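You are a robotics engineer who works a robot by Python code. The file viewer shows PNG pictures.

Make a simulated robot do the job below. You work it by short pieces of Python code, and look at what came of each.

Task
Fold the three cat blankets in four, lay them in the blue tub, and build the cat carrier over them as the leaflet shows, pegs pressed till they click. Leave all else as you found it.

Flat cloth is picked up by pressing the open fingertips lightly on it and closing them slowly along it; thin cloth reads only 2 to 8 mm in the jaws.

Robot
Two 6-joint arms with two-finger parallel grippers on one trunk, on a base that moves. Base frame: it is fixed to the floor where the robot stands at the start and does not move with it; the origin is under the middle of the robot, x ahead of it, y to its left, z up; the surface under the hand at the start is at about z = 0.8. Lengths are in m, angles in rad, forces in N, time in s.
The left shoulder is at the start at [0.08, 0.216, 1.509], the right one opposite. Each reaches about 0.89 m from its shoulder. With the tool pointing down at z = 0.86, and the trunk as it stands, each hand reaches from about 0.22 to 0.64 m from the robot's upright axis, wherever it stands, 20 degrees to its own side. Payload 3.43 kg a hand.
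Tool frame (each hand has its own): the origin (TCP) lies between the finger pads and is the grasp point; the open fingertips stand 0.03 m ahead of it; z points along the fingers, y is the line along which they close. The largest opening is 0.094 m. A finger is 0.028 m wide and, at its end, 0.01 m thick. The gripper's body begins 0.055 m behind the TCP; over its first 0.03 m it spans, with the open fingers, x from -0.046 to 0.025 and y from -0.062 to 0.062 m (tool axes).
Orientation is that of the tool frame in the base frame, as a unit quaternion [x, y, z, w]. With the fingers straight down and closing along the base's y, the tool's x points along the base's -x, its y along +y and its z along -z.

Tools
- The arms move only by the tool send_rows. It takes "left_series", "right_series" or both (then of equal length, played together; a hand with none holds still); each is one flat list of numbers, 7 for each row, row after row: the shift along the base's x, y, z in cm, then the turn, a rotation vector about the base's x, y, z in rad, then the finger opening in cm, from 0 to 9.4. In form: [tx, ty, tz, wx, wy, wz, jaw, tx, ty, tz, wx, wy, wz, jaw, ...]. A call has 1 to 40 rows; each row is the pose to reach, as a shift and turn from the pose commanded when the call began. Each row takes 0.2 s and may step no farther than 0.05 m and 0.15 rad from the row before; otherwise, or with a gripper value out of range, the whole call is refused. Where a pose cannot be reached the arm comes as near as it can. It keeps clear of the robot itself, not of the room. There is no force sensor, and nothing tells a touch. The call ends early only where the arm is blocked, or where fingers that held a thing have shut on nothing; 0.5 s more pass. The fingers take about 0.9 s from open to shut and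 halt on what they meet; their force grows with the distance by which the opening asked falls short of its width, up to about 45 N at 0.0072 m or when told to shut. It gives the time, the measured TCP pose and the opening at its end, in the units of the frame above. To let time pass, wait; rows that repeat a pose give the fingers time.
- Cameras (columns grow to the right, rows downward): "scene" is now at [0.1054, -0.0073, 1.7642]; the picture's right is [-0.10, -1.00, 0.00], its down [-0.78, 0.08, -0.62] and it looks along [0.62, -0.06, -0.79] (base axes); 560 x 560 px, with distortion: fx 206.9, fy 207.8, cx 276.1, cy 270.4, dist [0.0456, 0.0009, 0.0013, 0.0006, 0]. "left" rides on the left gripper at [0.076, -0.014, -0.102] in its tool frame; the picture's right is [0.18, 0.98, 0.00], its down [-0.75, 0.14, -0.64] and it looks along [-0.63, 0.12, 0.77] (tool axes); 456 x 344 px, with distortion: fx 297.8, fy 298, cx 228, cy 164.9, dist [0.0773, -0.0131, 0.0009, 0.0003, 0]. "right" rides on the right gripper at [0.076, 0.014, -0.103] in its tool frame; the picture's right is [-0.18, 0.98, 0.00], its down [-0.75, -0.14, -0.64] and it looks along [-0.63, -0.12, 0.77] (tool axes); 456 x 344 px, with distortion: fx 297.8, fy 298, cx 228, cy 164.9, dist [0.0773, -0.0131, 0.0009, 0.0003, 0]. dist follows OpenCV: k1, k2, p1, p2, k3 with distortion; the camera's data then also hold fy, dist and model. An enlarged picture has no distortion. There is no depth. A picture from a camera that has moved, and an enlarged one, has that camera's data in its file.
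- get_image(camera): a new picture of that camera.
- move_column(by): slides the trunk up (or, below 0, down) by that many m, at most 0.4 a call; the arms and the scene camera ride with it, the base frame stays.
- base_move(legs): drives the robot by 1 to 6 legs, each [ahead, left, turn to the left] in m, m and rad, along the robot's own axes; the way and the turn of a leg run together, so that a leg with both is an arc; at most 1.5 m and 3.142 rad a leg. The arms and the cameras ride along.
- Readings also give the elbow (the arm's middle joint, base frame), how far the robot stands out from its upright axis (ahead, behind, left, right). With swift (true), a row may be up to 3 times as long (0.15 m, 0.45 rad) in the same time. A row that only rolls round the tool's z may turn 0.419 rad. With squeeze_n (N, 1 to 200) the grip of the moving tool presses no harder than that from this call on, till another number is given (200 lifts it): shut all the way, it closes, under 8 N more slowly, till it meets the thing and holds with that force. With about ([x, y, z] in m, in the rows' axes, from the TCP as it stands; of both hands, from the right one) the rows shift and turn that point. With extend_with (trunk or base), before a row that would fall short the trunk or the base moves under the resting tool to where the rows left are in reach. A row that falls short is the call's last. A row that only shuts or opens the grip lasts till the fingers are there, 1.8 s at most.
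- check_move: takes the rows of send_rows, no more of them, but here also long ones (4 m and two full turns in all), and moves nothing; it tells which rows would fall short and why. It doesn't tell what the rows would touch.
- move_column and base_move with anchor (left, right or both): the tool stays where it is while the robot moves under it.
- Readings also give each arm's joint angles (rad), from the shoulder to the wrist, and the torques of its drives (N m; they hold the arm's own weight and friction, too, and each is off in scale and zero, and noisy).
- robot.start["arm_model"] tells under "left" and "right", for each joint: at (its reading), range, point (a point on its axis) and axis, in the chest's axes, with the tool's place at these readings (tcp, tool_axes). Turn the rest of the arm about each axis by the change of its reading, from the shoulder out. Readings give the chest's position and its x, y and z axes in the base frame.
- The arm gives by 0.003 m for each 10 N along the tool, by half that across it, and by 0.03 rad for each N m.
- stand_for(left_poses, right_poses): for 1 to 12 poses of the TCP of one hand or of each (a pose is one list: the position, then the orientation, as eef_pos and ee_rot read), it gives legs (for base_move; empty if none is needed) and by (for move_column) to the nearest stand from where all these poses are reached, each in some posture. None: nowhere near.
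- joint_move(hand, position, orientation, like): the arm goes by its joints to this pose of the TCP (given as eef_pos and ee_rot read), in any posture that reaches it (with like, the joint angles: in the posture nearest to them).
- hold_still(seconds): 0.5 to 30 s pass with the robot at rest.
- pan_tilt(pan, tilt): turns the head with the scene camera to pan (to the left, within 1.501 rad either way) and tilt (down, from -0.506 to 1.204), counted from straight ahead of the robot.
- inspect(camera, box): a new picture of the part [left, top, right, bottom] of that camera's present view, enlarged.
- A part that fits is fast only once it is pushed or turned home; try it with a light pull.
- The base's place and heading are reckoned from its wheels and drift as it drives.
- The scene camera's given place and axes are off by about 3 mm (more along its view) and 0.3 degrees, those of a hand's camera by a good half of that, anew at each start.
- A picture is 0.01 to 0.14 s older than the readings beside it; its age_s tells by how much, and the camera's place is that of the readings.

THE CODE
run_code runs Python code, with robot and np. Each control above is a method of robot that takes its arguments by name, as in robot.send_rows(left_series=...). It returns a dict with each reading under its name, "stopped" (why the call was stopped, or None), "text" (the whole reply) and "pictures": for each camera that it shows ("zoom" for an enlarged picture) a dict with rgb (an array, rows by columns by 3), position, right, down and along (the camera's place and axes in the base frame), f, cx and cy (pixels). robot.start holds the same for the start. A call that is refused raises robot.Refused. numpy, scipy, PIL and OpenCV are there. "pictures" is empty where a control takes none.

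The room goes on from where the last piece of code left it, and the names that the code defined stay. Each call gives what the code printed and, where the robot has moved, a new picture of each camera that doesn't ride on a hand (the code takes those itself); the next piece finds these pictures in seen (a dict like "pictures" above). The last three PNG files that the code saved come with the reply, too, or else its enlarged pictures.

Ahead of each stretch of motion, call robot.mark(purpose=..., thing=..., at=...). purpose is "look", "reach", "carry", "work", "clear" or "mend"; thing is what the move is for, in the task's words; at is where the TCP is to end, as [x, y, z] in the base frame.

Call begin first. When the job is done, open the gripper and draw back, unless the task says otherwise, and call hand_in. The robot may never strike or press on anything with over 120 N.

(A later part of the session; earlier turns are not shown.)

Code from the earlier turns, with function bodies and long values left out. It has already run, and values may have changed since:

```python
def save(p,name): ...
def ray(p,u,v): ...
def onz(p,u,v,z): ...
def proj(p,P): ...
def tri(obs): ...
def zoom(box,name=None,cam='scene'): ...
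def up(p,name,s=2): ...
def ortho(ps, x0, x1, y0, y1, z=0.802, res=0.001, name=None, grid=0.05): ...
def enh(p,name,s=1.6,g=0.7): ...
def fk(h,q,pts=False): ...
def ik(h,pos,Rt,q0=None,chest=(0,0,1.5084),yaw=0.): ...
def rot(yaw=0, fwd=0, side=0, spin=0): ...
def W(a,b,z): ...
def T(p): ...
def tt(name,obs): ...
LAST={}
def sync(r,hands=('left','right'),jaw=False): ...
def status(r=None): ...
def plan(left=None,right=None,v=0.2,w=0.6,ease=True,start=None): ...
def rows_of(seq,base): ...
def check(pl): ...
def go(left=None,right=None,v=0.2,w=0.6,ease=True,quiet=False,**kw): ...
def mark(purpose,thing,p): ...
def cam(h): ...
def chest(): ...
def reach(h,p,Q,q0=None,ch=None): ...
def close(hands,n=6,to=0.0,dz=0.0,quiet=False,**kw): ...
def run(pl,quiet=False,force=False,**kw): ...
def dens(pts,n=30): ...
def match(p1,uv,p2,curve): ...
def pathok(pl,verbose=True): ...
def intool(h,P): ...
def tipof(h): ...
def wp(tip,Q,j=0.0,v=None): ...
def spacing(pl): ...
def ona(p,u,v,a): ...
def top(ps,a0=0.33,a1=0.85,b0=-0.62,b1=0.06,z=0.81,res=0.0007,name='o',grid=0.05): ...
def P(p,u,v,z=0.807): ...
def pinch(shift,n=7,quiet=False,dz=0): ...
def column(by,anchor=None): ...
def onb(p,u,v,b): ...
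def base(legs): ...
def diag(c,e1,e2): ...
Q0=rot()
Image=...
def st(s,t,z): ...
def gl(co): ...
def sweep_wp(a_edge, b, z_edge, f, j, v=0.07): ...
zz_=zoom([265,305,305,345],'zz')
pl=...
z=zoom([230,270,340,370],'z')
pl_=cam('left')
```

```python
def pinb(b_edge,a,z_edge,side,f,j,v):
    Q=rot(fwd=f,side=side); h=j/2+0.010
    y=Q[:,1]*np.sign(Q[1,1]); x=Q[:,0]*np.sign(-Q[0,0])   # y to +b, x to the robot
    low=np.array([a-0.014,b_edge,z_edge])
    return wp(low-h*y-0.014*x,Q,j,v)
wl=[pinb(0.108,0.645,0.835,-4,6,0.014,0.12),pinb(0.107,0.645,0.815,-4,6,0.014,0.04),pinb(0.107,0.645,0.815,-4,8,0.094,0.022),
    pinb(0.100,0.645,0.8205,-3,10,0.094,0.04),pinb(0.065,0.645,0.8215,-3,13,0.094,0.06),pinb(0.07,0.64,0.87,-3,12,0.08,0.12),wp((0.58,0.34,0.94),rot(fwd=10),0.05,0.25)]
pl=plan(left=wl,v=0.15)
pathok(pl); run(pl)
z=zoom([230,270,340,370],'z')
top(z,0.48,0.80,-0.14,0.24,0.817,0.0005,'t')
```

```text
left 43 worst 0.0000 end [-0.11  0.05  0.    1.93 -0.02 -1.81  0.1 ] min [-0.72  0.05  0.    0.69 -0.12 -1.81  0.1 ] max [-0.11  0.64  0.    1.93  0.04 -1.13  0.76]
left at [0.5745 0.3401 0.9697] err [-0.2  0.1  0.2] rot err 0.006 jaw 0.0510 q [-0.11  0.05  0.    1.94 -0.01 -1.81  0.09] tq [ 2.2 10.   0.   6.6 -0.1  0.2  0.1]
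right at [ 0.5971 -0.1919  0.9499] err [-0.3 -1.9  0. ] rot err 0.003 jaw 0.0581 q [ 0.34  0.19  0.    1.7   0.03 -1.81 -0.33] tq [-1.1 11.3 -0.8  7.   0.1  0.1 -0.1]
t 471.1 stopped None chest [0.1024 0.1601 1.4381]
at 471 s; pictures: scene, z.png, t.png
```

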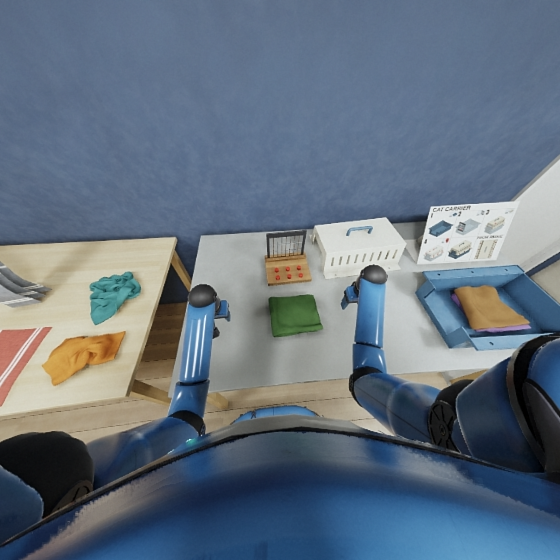

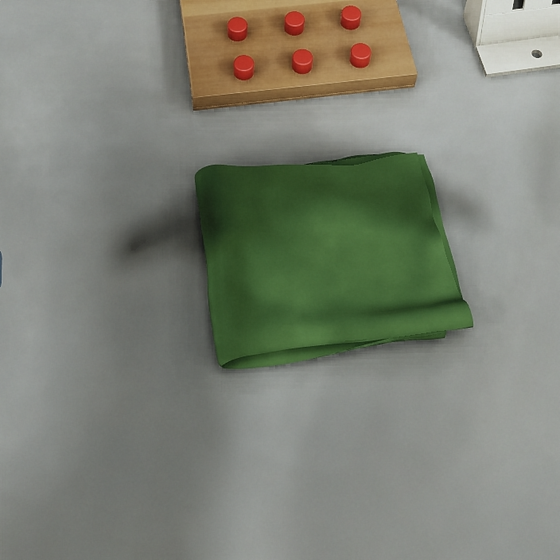

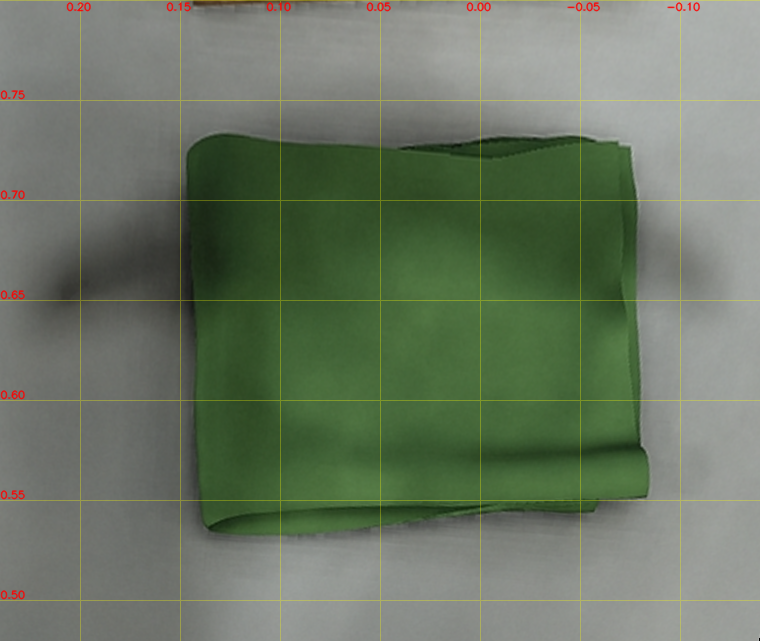

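```python
zd=zoom([258,222,318,290],'zd'); enh(zd,'zde',1.8,0.8)
zl=zoom([425,200,520,270],'zl'); enh(zl,'zle',1.9,1.0)
zs=zoom([305,205,415,290],'zs'); enh(zs,'zse',1.8,1.3)
for n in ('zde','zle','zse'): Image.open(n+'.png').save(n+'2.png')
```

```text
at 471 s; pictures: zde2.png, zle2.png, zse2.png
```

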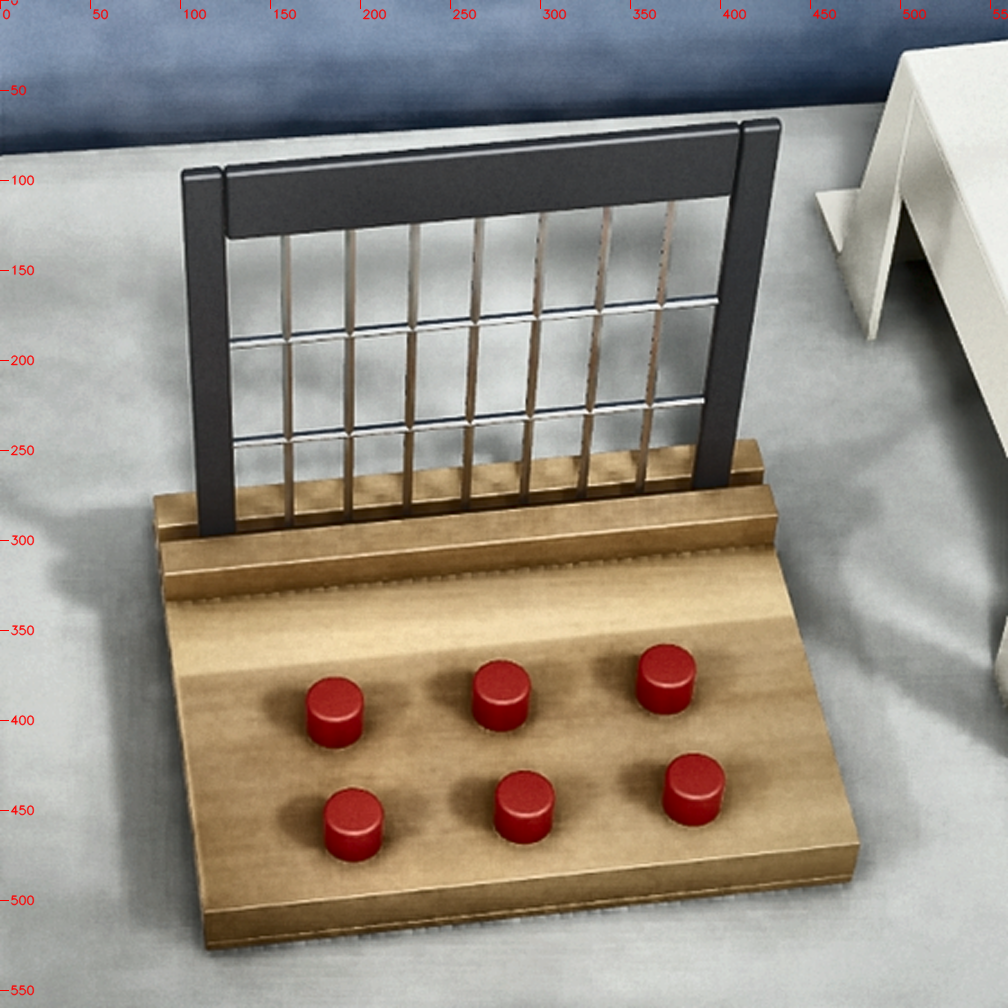

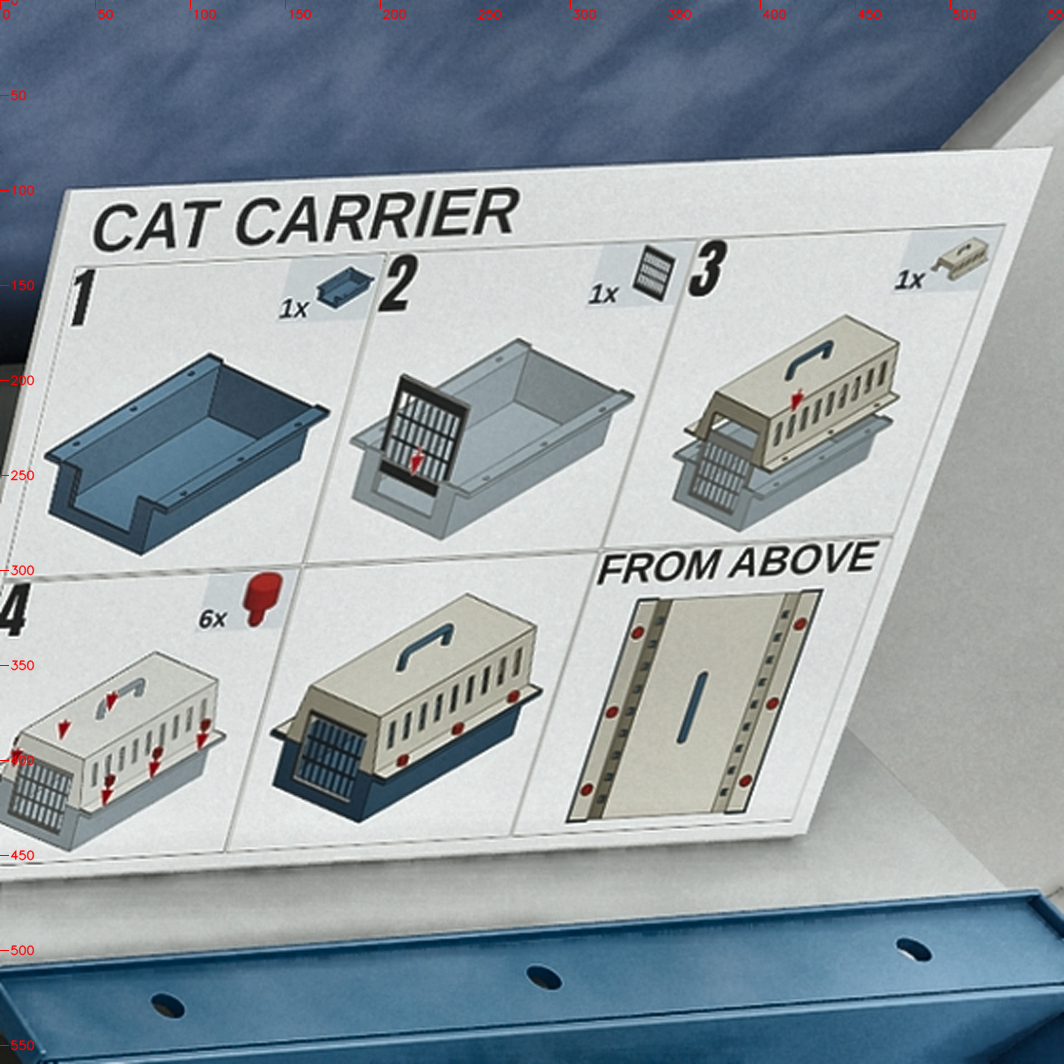

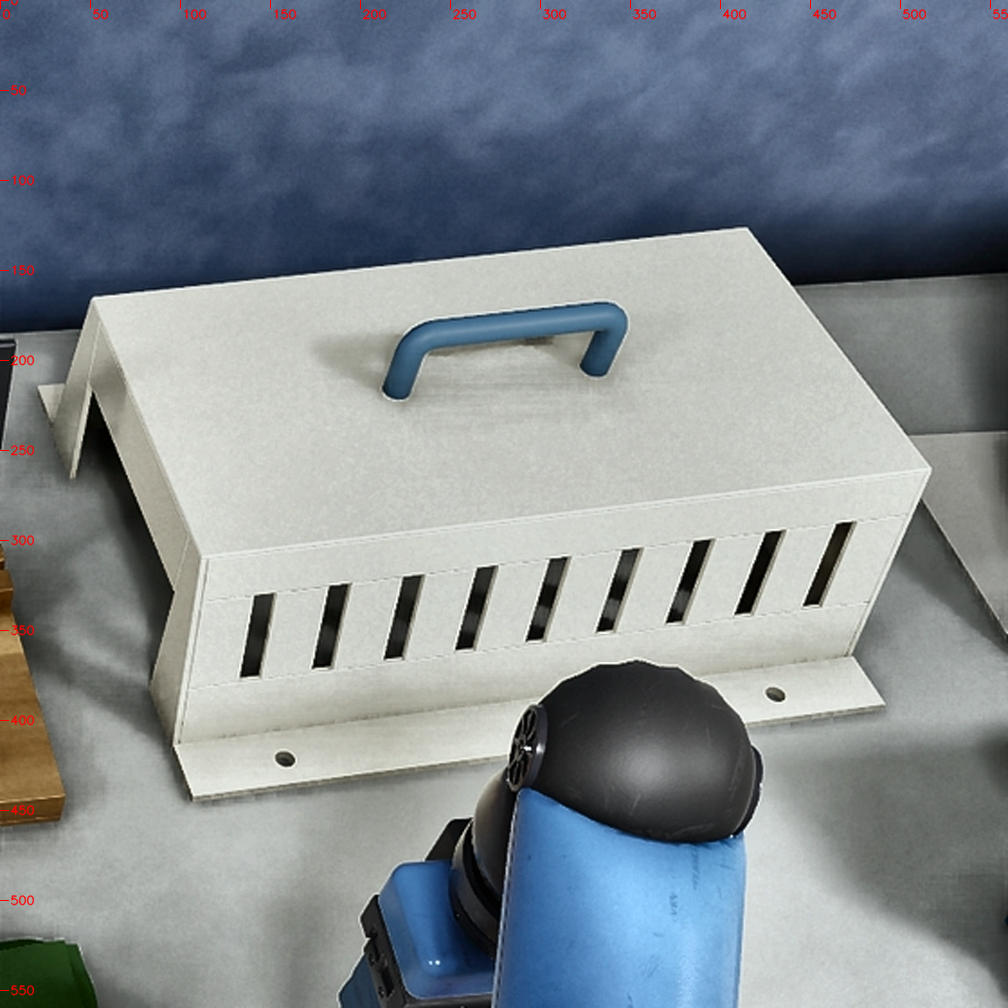

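```python
c,y=chest()
for arel in (0.25,0.20,0.15,0.10,0.05,0.0,-0.05,-0.1):
    for zt in (0.78,):
        pl=plan(right=[wp((c[0]+0.35,c[1]-0.1,0.85),rot(fwd=-10),0.0),wp((c[0]+0.28,c[1]-0.03,zt),rot(fwd=-35),0.0),wp((c[0]+arel,c[1]-0.0,zt),rot(fwd=-40),0.0)],v=0.24)
        try:
            r=check(pl)
            print(arel,zt,r if isinstance(r,str) else (r['text'][:230] if isinstance(r,dict) else r))
        except Exception as e: print(arel,'ERR',str(e)[:200])
```

```text
15 rows; check: every row is in reach
0.25 0.78 every row is in reach
16 rows; check: every row is in reach
0.2 0.78 every row is in reach
17 rows; check: every row is in reach
0.15 0.78 every row is in reach
18 rows; check: right hand would fall short: row 18 (row 18: the arm would meet the robot's body; short by 0.006 m and 0.0 rad; no clear posture reaches the last pose from here; it does with the base -0.071 m ahead and 0.071 to the left; with extend_with the robot looks for a place from which the rows are in reach)
0.1 0.78 right hand would fall short: row 18 (row 18: the arm would meet the robot's body; short by 0.006 m and 0.0 rad; no clear posture reaches the last pose from here; it does with the base -0.071 m ahead and 0.071 to the left; with ext
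20 rows; check: right hand would fall short: row 18, 19, 20 (row 18: the arm would meet the robot's body; short by 0.012 m and 0.0 rad; no clear posture reaches the last pose from here; it does with the base -0.071 m ahead and 0.071 to the left; with extend_with the robot looks for a place from which the rows are in reach)
0.05 0.78 right hand would fall short: row 18, 19, 20 (row 18: the arm would meet the robot's body; short by 0.012 m and 0.0 rad; no clear posture reaches the last pose from here; it does with the base -0.071 m ahead and 0.071 to the left; 
22 rows; check: right hand would fall short: row 19, 20, 21, 22 (row 19: the arm would meet the robot's body; short by 0.017 m and 0.0 rad; no clear posture reaches the last pose from here; it does with the base 0.0 m ahead and 0.2 to the left; with extend_with the robot looks for a place from which the rows are in reach)
0.0 0.78 right hand would fall short: row 19, 20, 21, 22 (row 19: the arm would meet the robot's body; short by 0.017 m and 0.0 rad; no clear posture reaches the last pose from here; it does with the base 0.0 m ahead and 0.2 to the left; w
24 rows; check: right hand would fall short: row 20, 21, 22, 23, 24 (row 20: the arm would meet the robot's body; short by 0.023 m and 0.0 rad; no clear posture reaches the last pose from here; it does with the base 0.0 m ahead and 0.2 to the left; with extend_with the robot looks for a place from which the rows are in reach)
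-0.05 0.78 right hand would fall short: row 20, 21, 22, 23, 24 (row 20: the arm would meet the robot's body; short by 0.023 m and 0.0 rad; no clear posture reaches the last pose from here; it does with the base 0.0 m ahead and 0.2 to the lef
25 rows; check: right hand would fall short: row 20, 21, 22, 23, 24, 25 (row 20: the arm would meet the robot's body; short by 0.022 m and 0.0 rad; no clear posture reaches the last pose from here; it does with the base 0.0 m ahead and 0.3 to the left; with extend_with the robot looks for a place from which the rows are in reach)
-0.1 0.78 right hand would fall short: row 20, 21, 22, 23, 24, 25 (row 20: the arm would meet the robot's body; short by 0.022 m and 0.0 rad; no clear posture reaches the last pose from here; it does with the base 0.0 m ahead and 0.3 to the
at 471 s; pictures: scene
```

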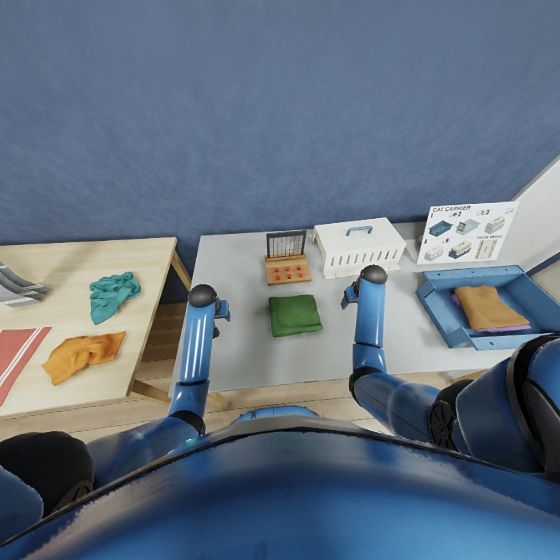

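```python
import io,contextlib
def probe(zt,f,db,side=0):
    last=None
    for arel in np.arange(0.20,-0.21,-0.02):
        pl=plan(right=[wp((c[0]+0.35,c[1]-0.12,0.88),rot(fwd=-10),0.0),wp((c[0]+0.26,c[1]+db,zt),rot(fwd=f,side=side),0.0),wp((c[0]+arel,c[1]+db,zt),rot(fwd=f,side=side),0.0)],v=0.24,w=0.72)
        with contextlib.redirect_stdout(io.StringIO()):
            r=check(pl)
        t=r if isinstance(r,str) else r['text']
        if 'every row' not in t: return round(arel,2),t[t.find('('):][:70]
    return None
for zt,f,db,s in [(0.78,-20,0,0),(0.78,-60,0,0),(0.72,-30,0,0),(0.86,-40,0,0),(0.95,-50,0,0),(0.78,-40,-0.06,0),(0.78,-40,-0.12,0),(0.78,-40,-0.18,0),(0.78,-30,0,25)]:
    print(zt,f,db,s,probe(zt,f,db,s))
```

```text
0.78 -20 0 0 (np.float64(0.14), "(row 17: the arm would meet the robot's body; short by 0.004 m and 0.0")
0.78 -60 0 0 (np.float64(0.2), '(row 9: joint 5 at its end (1 is at the shoulder); short by 0.019 m an')
0.72 -30 0 0 (np.float64(0.1), "(row 19: the arm would meet the robot's body; short by 0.004 m and 0.0")
0.86 -40 0 0 (np.float64(0.2), '(row 9: joint 5 at its end (1 is at the shoulder); short by 0.041 m an')
0.95 -50 0 0 (np.float64(0.2), '(row 9: joint 5 at its end (1 is at the shoulder); short by 0.027 m an')
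0.78 -40 -0.06 0 (np.float64(0.1), "(row 17: the arm would meet the robot's body; short by 0.007 m and 0.0")
0.78 -40 -0.12 0 (np.float64(0.1), "(row 19: the arm would meet the robot's body; short by 0.007 m and 0.0")
0.78 -40 -0.18 0 (np.float64(-0.1), '(row 25: joint 1 at its end (1 is at the shoulder); short by 0.011 m a')
0.78 -30 0 25 (np.float64(0.1), "(row 17: the arm would meet the robot's body; short by 0.014 m and 0.0")
at 471 s; pictures: scene
```

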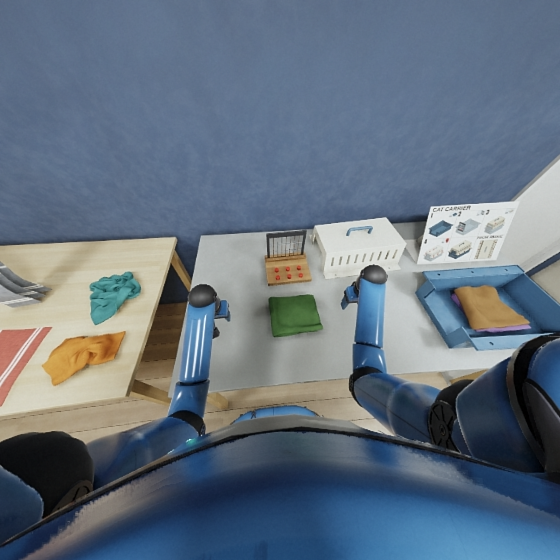

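```python
FL=P(zd,115,527,0.8005); FR=P(zd,473,488,0.8005); print('front bottom',FL,FR)
tl=ona(zd,113,506,FL[0]); tr=ona(zd,477,468,FR[0]); print('front top',tl,tr)
zt=(tl[2]+tr[2])/2
rl=P(zd,93,334,zt); rr=P(zd,431,305,zt); print('rail foot',rl,rr)
rtl=ona(zd,91,319,rl[0]); rtr=ona(zd,432,287,rr[0]); print('rail top',rtl,rtr)
zr=(rtl[2]+rtr[2])/2
print('rail back',P(zd,89,301,zr),P(zd,427,269,zr))
print('rear rail front',P(zd,88,293,zr),P(zd,424,261,zr))
print('rear rail back',P(zd,85,276,zr),P(zd,420,244,zr))
for a in (0.965,0.97,0.975,0.98):
    print(a,'door',ona(zd,101,97,a),ona(zd,433,69,a),'bar low',ona(zd,127,133,a),ona(zd,406,108,a),'stile low',ona(zd,111,298,a),ona(zd,405,271,a))
```

```text
front bottom [0.8087 0.1425 0.8005] [ 0.8183 -0.0867  0.8005]
front top [0.8087 0.143  0.8237] [ 0.8183 -0.0863  0.8223]
rail foot [0.9491 0.1474 0.823 ] [ 0.9545 -0.0815  0.823 ]
rail top [0.9491 0.1481 0.8383] [ 0.9545 -0.0801  0.8413]
rail back [0.9637 0.1485 0.8398] [ 0.9722 -0.08    0.8398]
rear rail front [0.9708 0.1488 0.8398] [ 0.9796 -0.0793  0.8398]
rear rail back [0.9863 0.15   0.8398] [ 0.9954 -0.0793  0.8398]
0.965 door [0.965  0.1338 1.0165] [ 0.965  -0.0616  1.0227] bar low [0.965  0.1194 0.9869] [ 0.965  -0.0486  0.9933] stile low [0.965  0.1338 0.8399] [ 0.965  -0.063   0.8473]
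0.97 door [0.97   0.1337 1.0121] [ 0.97   -0.063   1.0183] bar low [0.97   0.1192 0.9823] [ 0.97   -0.0499  0.9887] stile low [0.97   0.1337 0.8342] [ 0.97   -0.0645  0.8417]
0.975 door [0.975  0.1336 1.0076] [ 0.975  -0.0644  1.0139] bar low [0.975  0.1189 0.9776] [ 0.975  -0.0513  0.984 ] stile low [0.975  0.1336 0.8286] [ 0.975  -0.0659  0.8361]
0.98 door [0.98   0.1334 1.0031] [ 0.98   -0.0658  1.0094] bar low [0.98   0.1187 0.9729] [ 0.98   -0.0526  0.9794] stile low [0.98   0.1334 0.823 ] [ 0.98   -0.0673  0.8305]
at 471 s; pictures: none, as the robot has not moved
```

```python
g=np.array([0.636,0.086,0.8136])
mark('reach','green cat blanket',g)
pl=plan(right=[wp((0.625,0.02,0.89),rot(fwd=2),0.072),wp(g+[0,-0.003,0.03],Q0,0.072),wp(g,Q0,0.072,0.05)],v=0.2)
pathok(pl); run(pl)
pr=cam('right'); enh(pr,'r0',1.6,0.6)
pinch({'right':np.array([0,-0.020,0])},8)
pr=cam('right'); enh(pr,'r',1.6,0.6)
```

```text
right 13 worst 0.0000 end [-0.29  0.35  0.    1.14  0.   -1.49  0.3 ] min [-0.29  0.17  0.    1.14 -0.01 -1.82 -0.3 ] max [ 0.31  0.35  0.    1.72  0.03 -1.49  0.3 ]
left at [0.574  0.3402 0.9699] err [-0.8  0.2  0.4] rot err 0.004 jaw 0.0510 q [-0.11  0.05  0.    1.94 -0.02 -1.81  0.09] tq [ 2.8  9.7 -0.1  6.4 -0.1  0.4  0. ]
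right at [0.6359 0.0843 0.8455] err [-0.1 -1.7  1.9] rot err 0.002 jaw 0.0721 q [-0.29  0.35  0.    1.14 -0.   -1.5   0.3 ] tq [-0.8 12.3 -0.5  5.6  0.1  0.1 -0.1]
t 473.9 stopped None chest [0.1014 0.1607 1.4382]
left at [0.5739 0.3405 0.9696] err [-0.9  0.5  0.1] rot err 0.005 jaw 0.0510 q [-0.11  0.05  0.    1.94 -0.02 -1.81  0.09] tq [ 2.5 10.1 -0.1  6.5 -0.1  0.3  0. ]
right at [0.6359 0.0653 0.8452] err [-0.1 -0.7  1.6] rot err 0.008 jaw 0.0146 q [-0.25  0.33  0.    1.18 -0.   -1.5   0.26] tq [-0.5 10.6 -0.5  5.3 -0.3 -0.3 -0.1]
t 476.3 stopped None chest [0.1017 0.161  1.4381]
at 476 s; pictures: scene, r0.png, r.png
```

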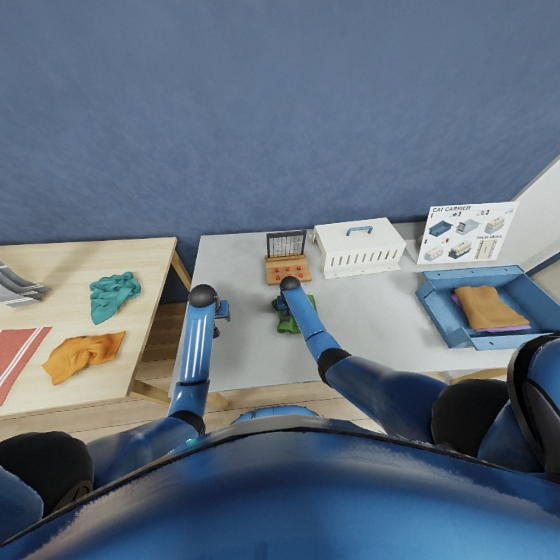

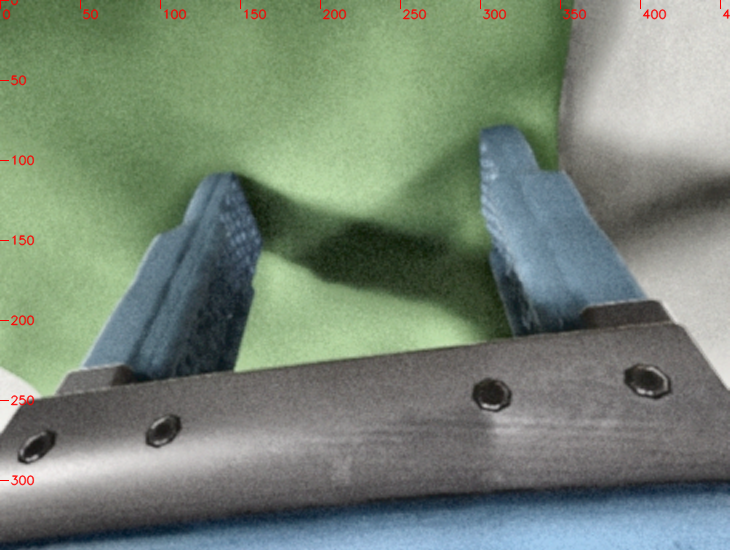

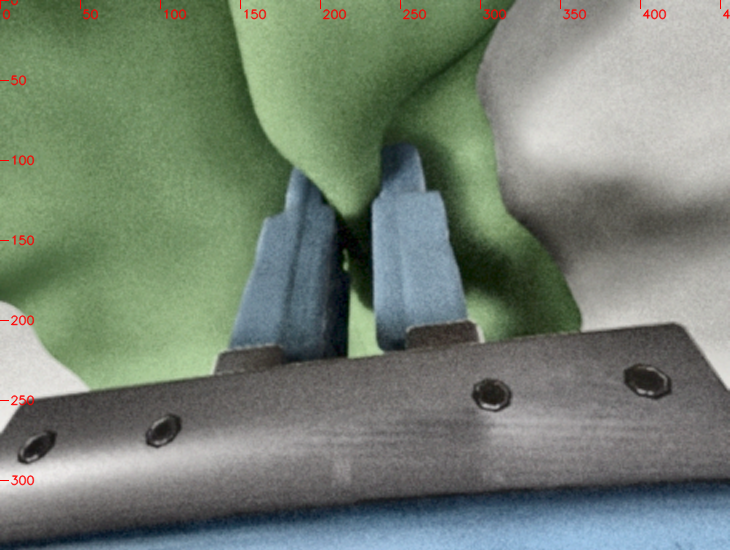

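```python
mark('carry','green cat blanket',(0.585,-0.77,0.875))
pl=plan(right=[wp((0.634,0.055,0.865),rot(fwd=2),0,0.1),wp((0.61,-0.03,0.98),rot(fwd=14),0)],v=0.17)
pathok(pl); run(pl,quiet=True)
column(0.07)
base([[0,-0.437,0]])
z=zoom([280,250,440,380],'z')
pr=cam('right'); enh(pr,'r',1.6,0.6)
```

```text
right 9 worst 0.0000 end [-0.06  0.11  0.    1.98 -0.02 -1.85  0.06] min [-0.25  0.11  0.    1.18 -0.03 -1.85  0.06] max [-0.06  0.33  0.    1.98 -0.   -1.51  0.26]
left at [0.5739 0.3399 1.0389] err [-0.9 -0.1 -0.5] rot err 0.005 jaw 0.0510 q [-0.11  0.05  0.    1.94 -0.02 -1.81  0.09] tq [ 2.7 10.4 -0.2  6.8 -0.1  0.2  0. ]
right at [ 0.6021 -0.0321  1.079 ] err [-0.6 -2.1 -0. ] rot err 0.004 jaw 0.0143 q [-0.06  0.11  0.    1.98 -0.02 -1.85  0.06] tq [-1.6 10.7 -0.7  7.7  0.   0.2 -0.1]
t 480.1 stopped None chest [0.102  0.1605 1.508 ]
left at [ 0.5768 -0.0919  1.0396] err [0. 0. 0.] rot err 0.000 jaw 0.0510 q [-0.11  0.05  0.    1.94 -0.01 -1.81  0.09] tq [ 2.5 10.  -0.1  6.6 -0.2  0.3  0.1]
right at [ 0.6063 -0.4633  1.0786] err [0. 0. 0.] rot err 0.000 jaw 0.0143 q [-0.06  0.11  0.    1.98 -0.02 -1.85  0.06] tq [-0.7 10.  -0.3  7.3  0.1  0.3 -0.2]
t 483.7 stopped None chest [ 0.1056 -0.2737  1.508 ]
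[0.0646, -0.2847, -0.121] (array([ 0.1056, -0.2737,  1.508 ]), np.float64(0.01136742338453961))
at 484 s; pictures: scene, z.png, r.png
```

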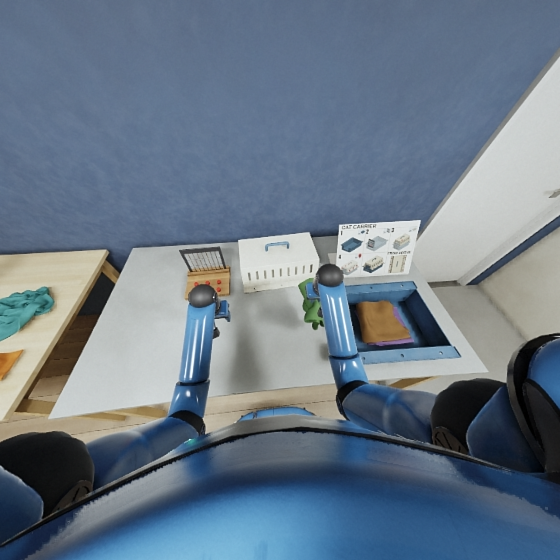

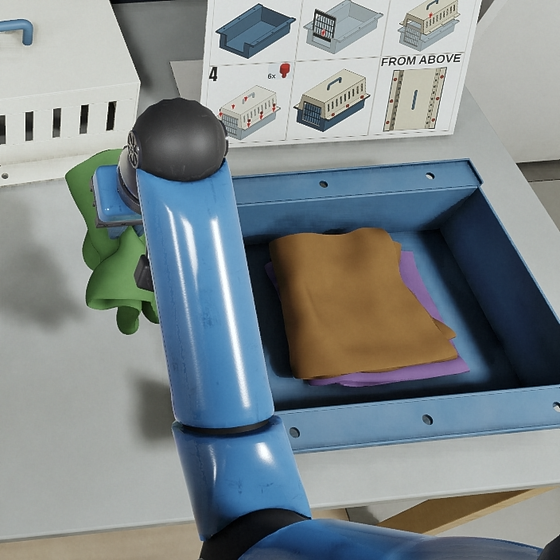

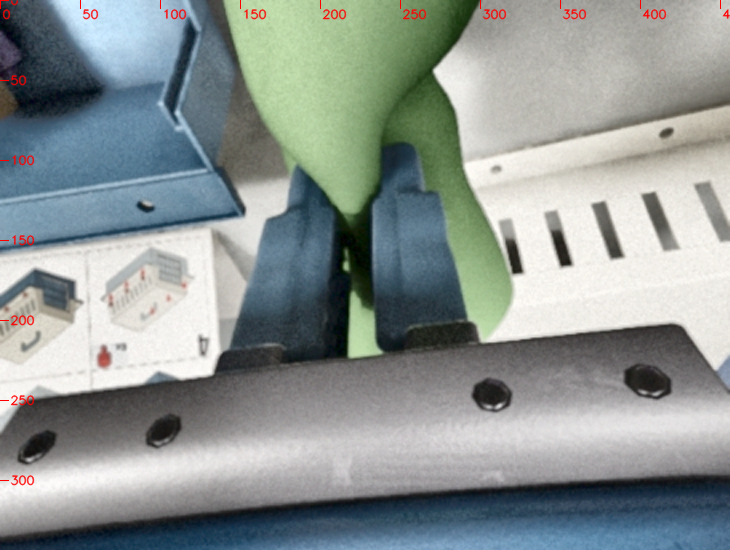

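```python
print([np.round(P(z,*uv,0.922),3) for uv in [(323,184),(430,176),(428,420),(294,432)]], [np.round(P(z,*uv,0.852),3) for uv in [(268,243),(296,378),(457,357),(388,232)]])
pl=plan(right=[wp((0.607,-0.52,1.10),rot(fwd=19,side=-5)),wp((0.595,-0.70,1.10),rot(fwd=15,side=-12)),wp((0.583,-0.88,1.06),rot(fwd=6,side=-16)),
               wp((0.583,-0.948,1.03),rot(fwd=3,side=-20),0,0.12),
               wp((0.583,-0.93,1.0),rot(fwd=2,side=-18),0,0.07),
               wp((0.583,-0.878,0.982),rot(fwd=1,side=-10),0,0.07),
               wp((0.583,-0.825,0.95),rot(fwd=0,side=2),0,0.07)],v=0.18)
pathok(pl); run(pl)
z=zoom([335,270,435,370],'z')
pr=cam('right'); enh(pr,'r',2,0.7)
```

```text
[array([ 0.727, -0.779,  0.922]), array([ 0.727, -0.928,  0.922]), array([ 0.417, -0.781,  0.922]), array([ 0.417, -0.631,  0.922])] [array([ 0.681, -0.709,  0.852]), array([ 0.496, -0.684,  0.852]), array([ 0.505, -0.893,  0.852]), array([ 0.684, -0.881,  0.852])]
right 28 worst 0.0000 end [ 0.73  0.5   0.    1.12  0.03 -1.64 -0.72] min [-0.05  0.1   0.    1.12 -0.21 -1.92 -0.81] max [ 0.79  0.55  0.    2.15  0.03 -1.47  0.04]
left at [ 0.5767 -0.0908  1.0394] err [-0.1  1.1 -0.2] rot err 0.000 jaw 0.0510 q [-0.11  0.05  0.    1.94 -0.02 -1.81  0.09] tq [ 2.8 10.  -0.1  6.7 -0.1  0.3  0. ]
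right at [ 0.5828 -0.8248  0.9805] err [-0.2  1.2  0.5] rot err 0.005 jaw 0.0138 q [ 0.73  0.49  0.    1.13  0.03 -1.64 -0.72] tq [-1.1 16.1 -0.4  6.8  0.2 -0.3 -0.1]
t 491.2 stopped None chest [ 0.1056 -0.2722  1.508 ]
at 491 s; pictures: scene, z.png, r.png
```

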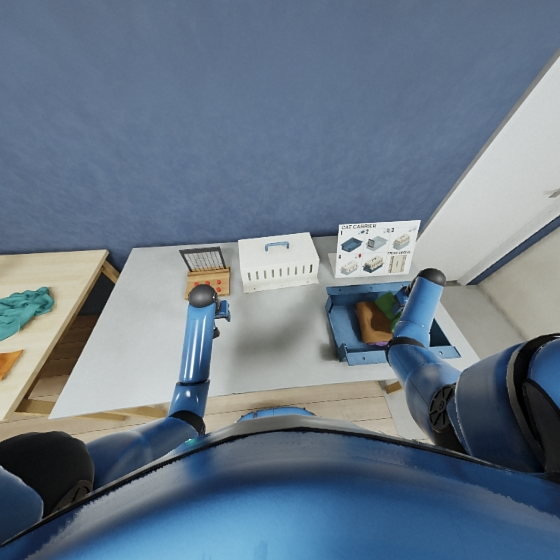

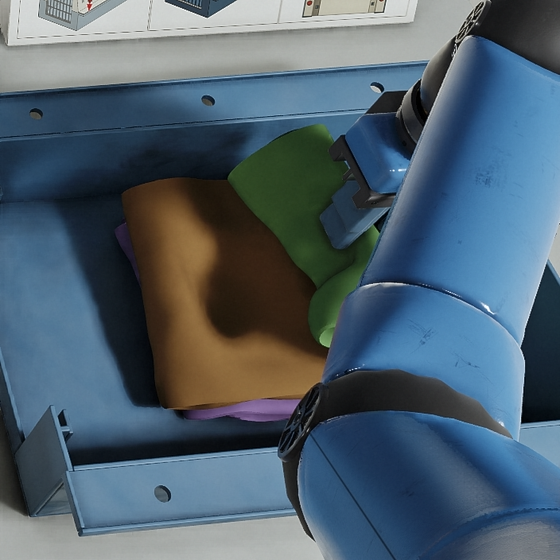

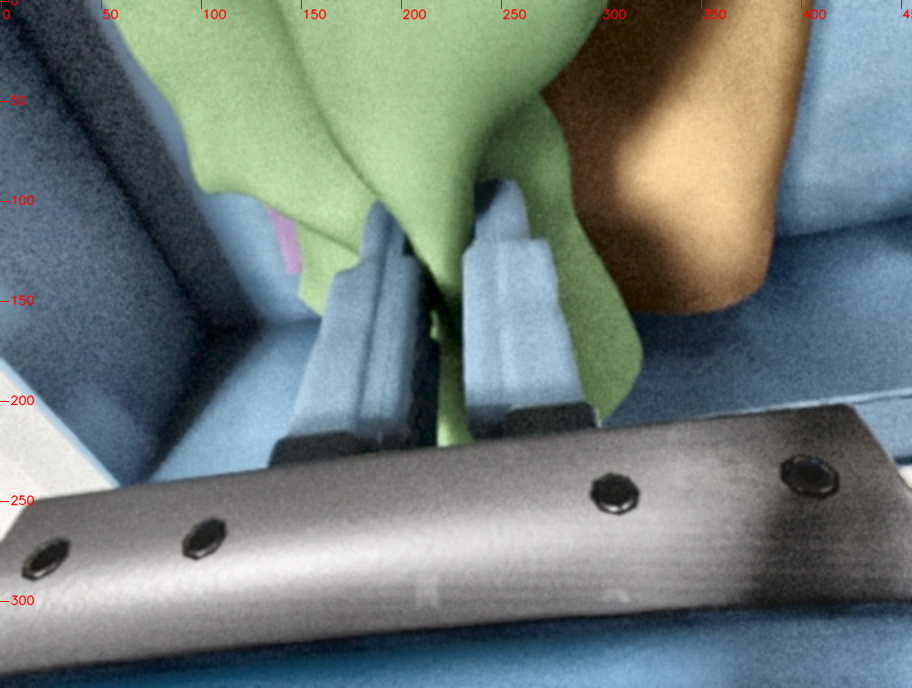

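```python
print(P(pr,100,93,0.87),P(pr,150,150,0.87))
pl=plan(right=[wp((0.583,-0.788,0.915),rot(fwd=0,side=6),0,0.07),
               wp((0.583,-0.768,0.886),rot(fwd=0,side=5),0,0.06),
               wp((0.583,-0.767,0.874),rot(fwd=0,side=2),0,0.04)],v=0.1)
pathok(pl); run(pl)
mark('clear','green cat blanket',(0.60,-0.52,1.03))
pl=plan(right=[wp((0.583,-0.747,0.875),rot(fwd=0,side=2),0.062,0.02),
               wp((0.585,-0.747,0.915),rot(fwd=2,side=2),0.068,0.08),
               wp((0.60,-0.70,1.02),rot(fwd=9),0.06),wp((0.60,-0.52,1.04),rot(fwd=11),0.05)],v=0.2)
pathok(pl); run(pl)
z=zoom([350,285,425,360],'z'); enh(z,'ze',1.8,0.8)
top(z,0.40,0.74,-1.0,-0.6,0.872,0.0005,'t')
```

```text
[ 0.5927 -0.9218  0.87  ] [ 0.6511 -0.9044  0.87  ]
right 11 worst 0.0000 end [ 0.64  0.42  0.    1.01  0.03 -1.45 -0.63] min [ 0.64  0.42  0.    1.01  0.03 -1.63 -0.72] max [ 0.73  0.5   0.    1.11  0.08 -1.45 -0.63]
left at [ 0.5764 -0.0904  1.0394] err [-0.4  1.5 -0.2] rot err 0.000 jaw 0.0510 q [-0.11  0.05  0.    1.94 -0.02 -1.81  0.09] tq [ 2.7  9.9 -0.2  6.6 -0.1  0.3  0. ]
right at [ 0.583  -0.7673  0.9057] err [-0.   0.8  1.7] rot err 0.002 jaw 0.0135 q [ 0.64  0.41  0.    1.02  0.03 -1.45 -0.63] tq [-1.7 11.6 -0.7  5.2  0.  -0.4 -0. ]
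t 494.0 stopped None chest [ 0.105  -0.2717  1.5081]
right 17 worst 0.0000 end [ 0.1   0.1   0.    1.97  0.02 -1.88 -0.08] min [ 0.1   0.1   0.    1.01  0.02 -1.88 -0.63] max [ 0.64  0.42  0.    1.97  0.08 -1.45 -0.08]
left at [ 0.5767 -0.0909  1.0394] err [-0.   1.  -0.2] rot err 0.000 jaw 0.0510 q [-0.11  0.05  0.    1.94 -0.02 -1.81  0.09] tq [ 2.7  9.8 -0.1  6.5 -0.1  0.4  0. ]
right at [ 0.5945 -0.5188  1.0695] err [0.2 1.2 0.1] rot err 0.005 jaw 0.0505 q [ 0.1   0.1   0.    1.97  0.02 -1.88 -0.08] tq [-1.2  9.2 -0.5  7.4 -0.1  0.3 -0.1]
t 498.4 stopped None chest [ 0.1055 -0.2722  1.508 ]
at 498 s; pictures: scene, z.png, ze.png, t.png
```

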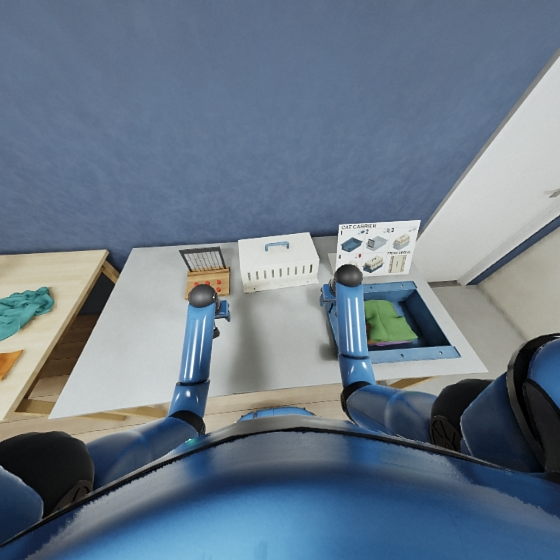

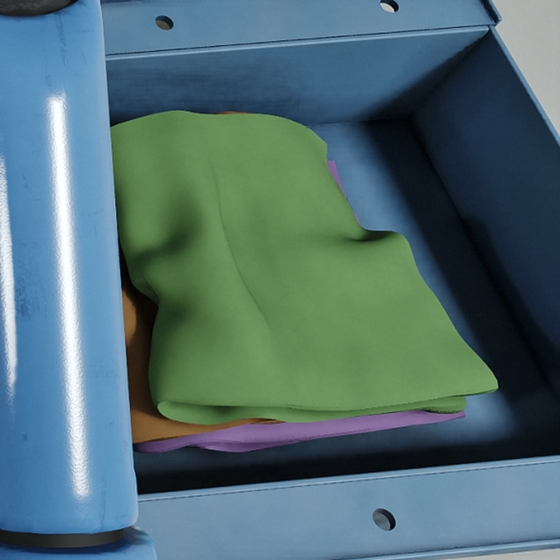

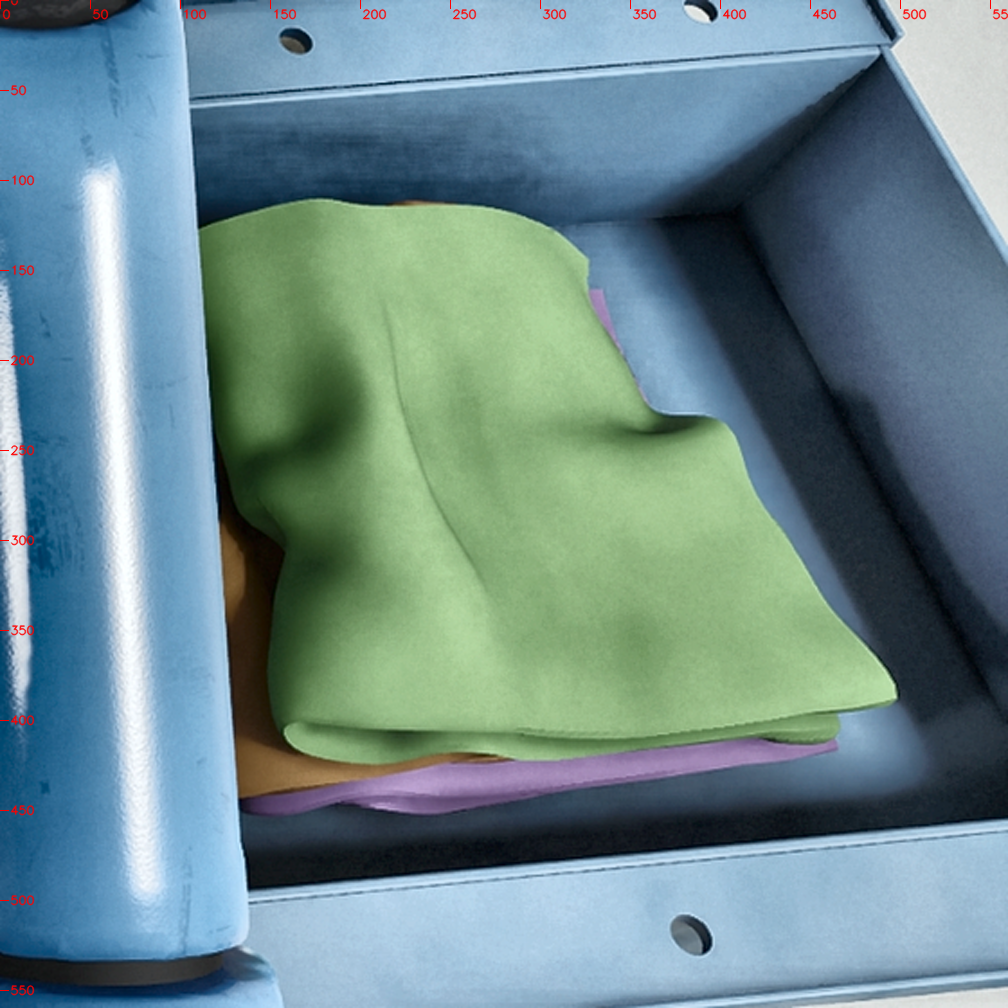

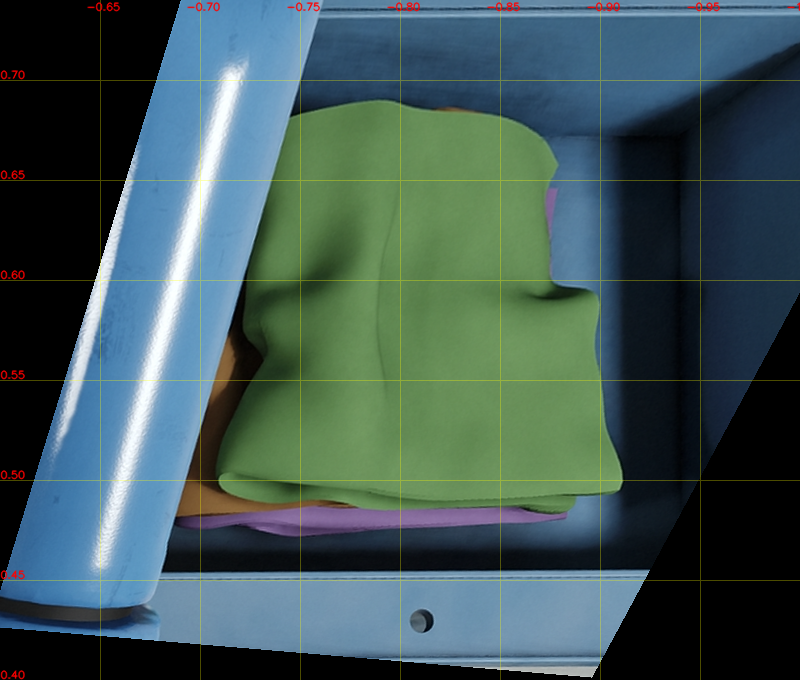

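```python
zd2=zoom([172,238,240,306],'zd2'); enh(zd2,'zd2e',1.8,0.8)
p=cam('scene'); 
zt2=zoom([200,350,400,420],'zt2')
```

```text
at 498 s; pictures: zd2.png, zd2e.png, zt2.png
```

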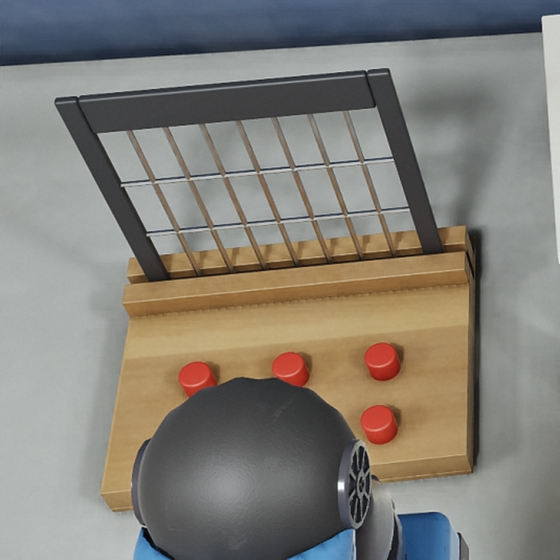

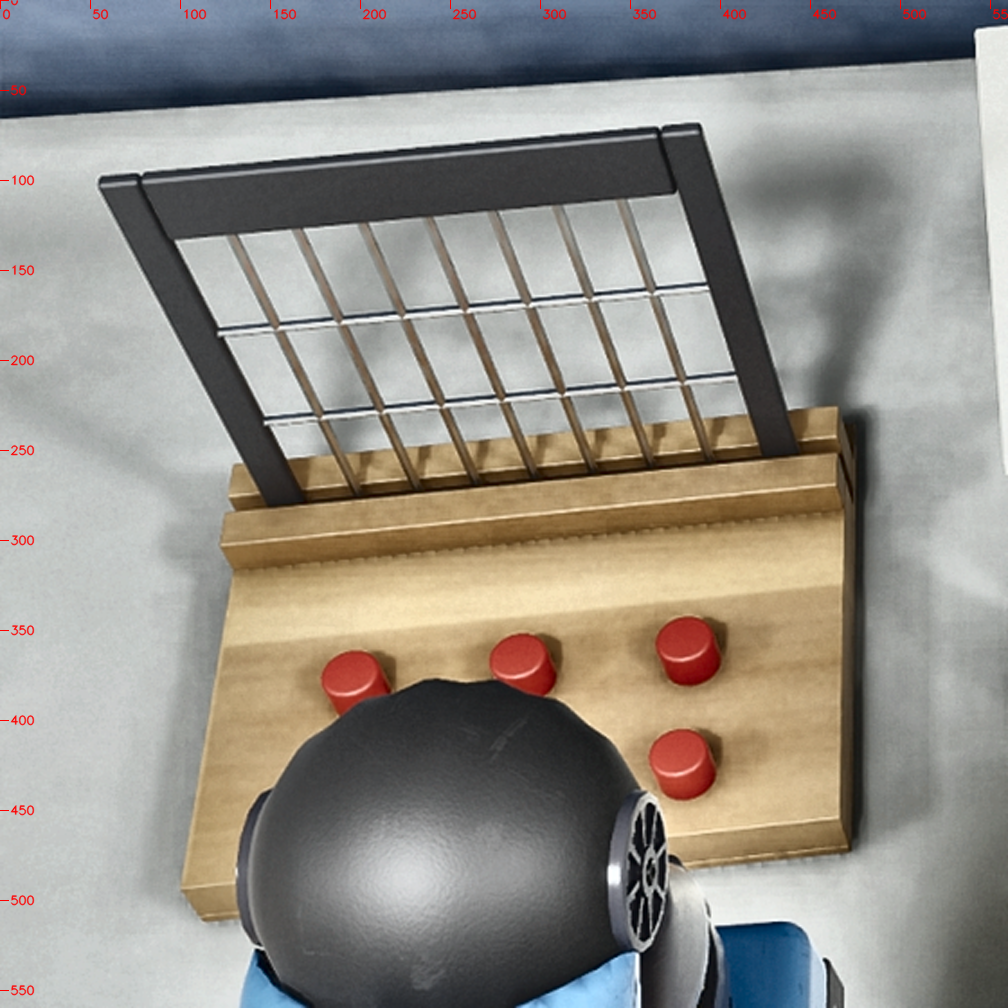

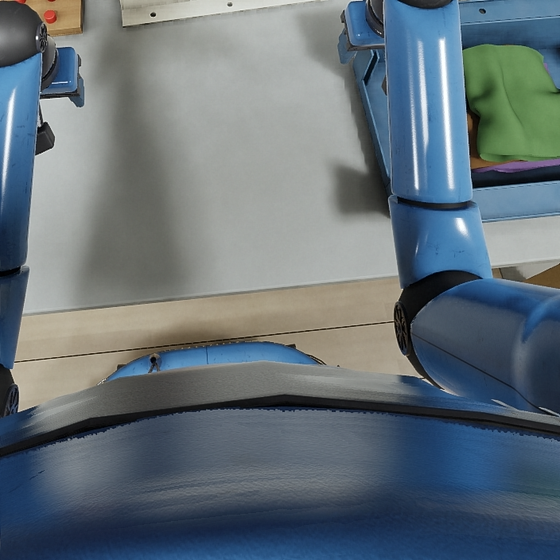

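```python
print('edge',P(zt2,30,314,0.8005),P(zt2,390,277,0.8005))
nFL=P(zd2,111,512,0.8005); nFR=P(zd2,472,473,0.8005); print(nFL,nFR,nFL-FL,nFR-FR)
def rayT(p,u,v):
    a=P(p,u,v,0.8); b=P(p,u,v,1.2); return a,(b-a)/np.linalg.norm(b-a)
def rig(A,B):
    A=np.array(A)[:,:2];B=np.array(B)[:,:2]; a=A-A.mean(0); b=B-B.mean(0)
    th=np.arctan2((a[:,0]*b[:,1]-a[:,1]*b[:,0]).sum(),(a*b).sum()); Rm=np.eye(3); Rm[:2,:2]=[[np.cos(th),-np.sin(th)],[np.sin(th),np.cos(th)]]
    t=np.r_[B.mean(0)-Rm[:2,:2]@A.mean(0),0]; return Rm,t,th
Rm,tv,th=rig([FL,FR],[nFL,nFR]); print(th)
def meet(rays):
    A=np.zeros((3,3)); b=np.zeros(3)
    for o,d in rays: Mx=np.eye(3)-np.outer(d,d); A+=Mx; b+=Mx@o
    x=np.linalg.solve(A,b); return x,[round(float(np.linalg.norm(np.cross(x-o,d))),4) for o,d in rays]
for n,u1,u2 in [('top L',(101,97),(55,101)),('top R',(433,69),(390,72)),('bar low L',(127,133),(97,133)),('bar low R',(406,108),(376,107)),('w1L',(160,189),(153,182)),('w1R',(367,168),(362,163)),('w2L',(160,244),(177,231)),('w2R',(360,225),(379,212)),
                ('rail FL',(91,319),(122,302)),('rail FR',(432,287),(465,270)),('rear BL',(85,276),(129,258)),('rear BR',(420,244),(465,226)),('front TL',(113,506),(100,494)),('front TR',(477,468),(469,454)),
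                ('peg 1',(186,388),(196,376)),('peg3',(370,370),(381,354)),('peg6',(385,431),(378,417))]:
    o,d=rayT(zd,*u1); print(n,meet([(Rm@o+tv,Rm@d),rayT(zd2,*u2)]))
```

```text
edge [ 0.3572 -0.029   0.8005] [ 0.3603 -0.5482  0.8005]
[0.806  0.1519 0.8005] [ 0.8158 -0.0776  0.8005] [-0.0027  0.0094  0.    ] [-0.0025  0.009   0.    ]
0.0008548838633661844
top L (array([0.9672, 0.1431, 1.0121]), [0.0001, 0.0001])
top R (array([ 0.9759, -0.056 ,  1.0109]), [0.0, 0.0])
bar low L (array([0.9674, 0.1285, 0.9821]), [0.0001, 0.0001])
bar low R (array([ 0.973 , -0.042 ,  0.9839]), [0.0002, 0.0002])
w1L (array([0.9664, 0.1092, 0.9348]), [0.0003, 0.0003])
w1R (array([ 0.9724, -0.0222,  0.9348]), [0.0004, 0.0004])
w2L (array([0.9672, 0.1097, 0.8843]), [0.0004, 0.0004])
w2R (array([ 0.9734, -0.022 ,  0.8834]), [0.0003, 0.0003])
rail FL (array([0.9474, 0.1574, 0.8377]), [0.0004, 0.0004])
rail FR (array([ 0.956 , -0.0719,  0.8372]), [0.0003, 0.0003])
rear BL (array([0.9856, 0.1594, 0.838 ]), [0.0003, 0.0003])
rear BR (array([ 0.9937, -0.0701,  0.8393]), [0.0003, 0.0003])
front TL (array([0.8076, 0.1521, 0.821 ]), [0.0003, 0.0003])
front TR (array([ 0.8196, -0.0785,  0.8172]), [0.0002, 0.0002])
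peg 1 (array([0.8849, 0.0999, 0.8348]), [0.0007, 0.0007])
peg3 (array([ 0.8911, -0.0199,  0.8346]), [0.0006, 0.0006])
peg6 (array([ 0.842 , -0.0219,  0.8334]), [0.0005, 0.0005])
at 498 s; pictures: none, as the robot has not moved
```

```python
mark('reach','door',(0.974,0.044,0.998))
c,y=chest(); print(c,y)
d=np.array([0.226-c[0],-0.172-c[1]]); Rz2=np.array([[np.cos(y),np.sin(y)],[-np.sin(y),np.cos(y)]]); dl=Rz2@d
t0=LAST['r']['clock']
base([[float(dl[0]),float(dl[1]),-float(y)]])
print(LAST['r']['stopped'],LAST['r']['clock']-t0)
zd3=zoom([185,245,265,325],'zd3')
zt2=zoom([180,330,400,440],'zt2')
```

```text
[ 0.1055 -0.2722  1.508 ] 0.011466638347938679
left at [0.6979 0.0018 1.0394] err [0. 0. 0.] rot err 0.000 jaw 0.0510 q [-0.11  0.05  0.    1.94 -0.02 -1.81  0.09] tq [ 2.6 10.1  0.1  6.6 -0.1  0.3  0.1]
right at [ 0.7113 -0.4264  1.0696] err [0. 0. 0.] rot err 0.000 jaw 0.0505 q [ 0.1   0.1   0.    1.97  0.02 -1.88 -0.08] tq [-1.   9.5 -0.7  6.9  0.   0.2 -0.1]
t 500.8 stopped None chest [ 0.2248 -0.1746  1.508 ]
[0.1978, -0.2037, -0.133] (array([ 0.2248, -0.1746,  1.508 ]), np.float64(0.0011840470723921137))
None 2.400000000000034
at 501 s; pictures: scene, zd3.png, zt2.png
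```

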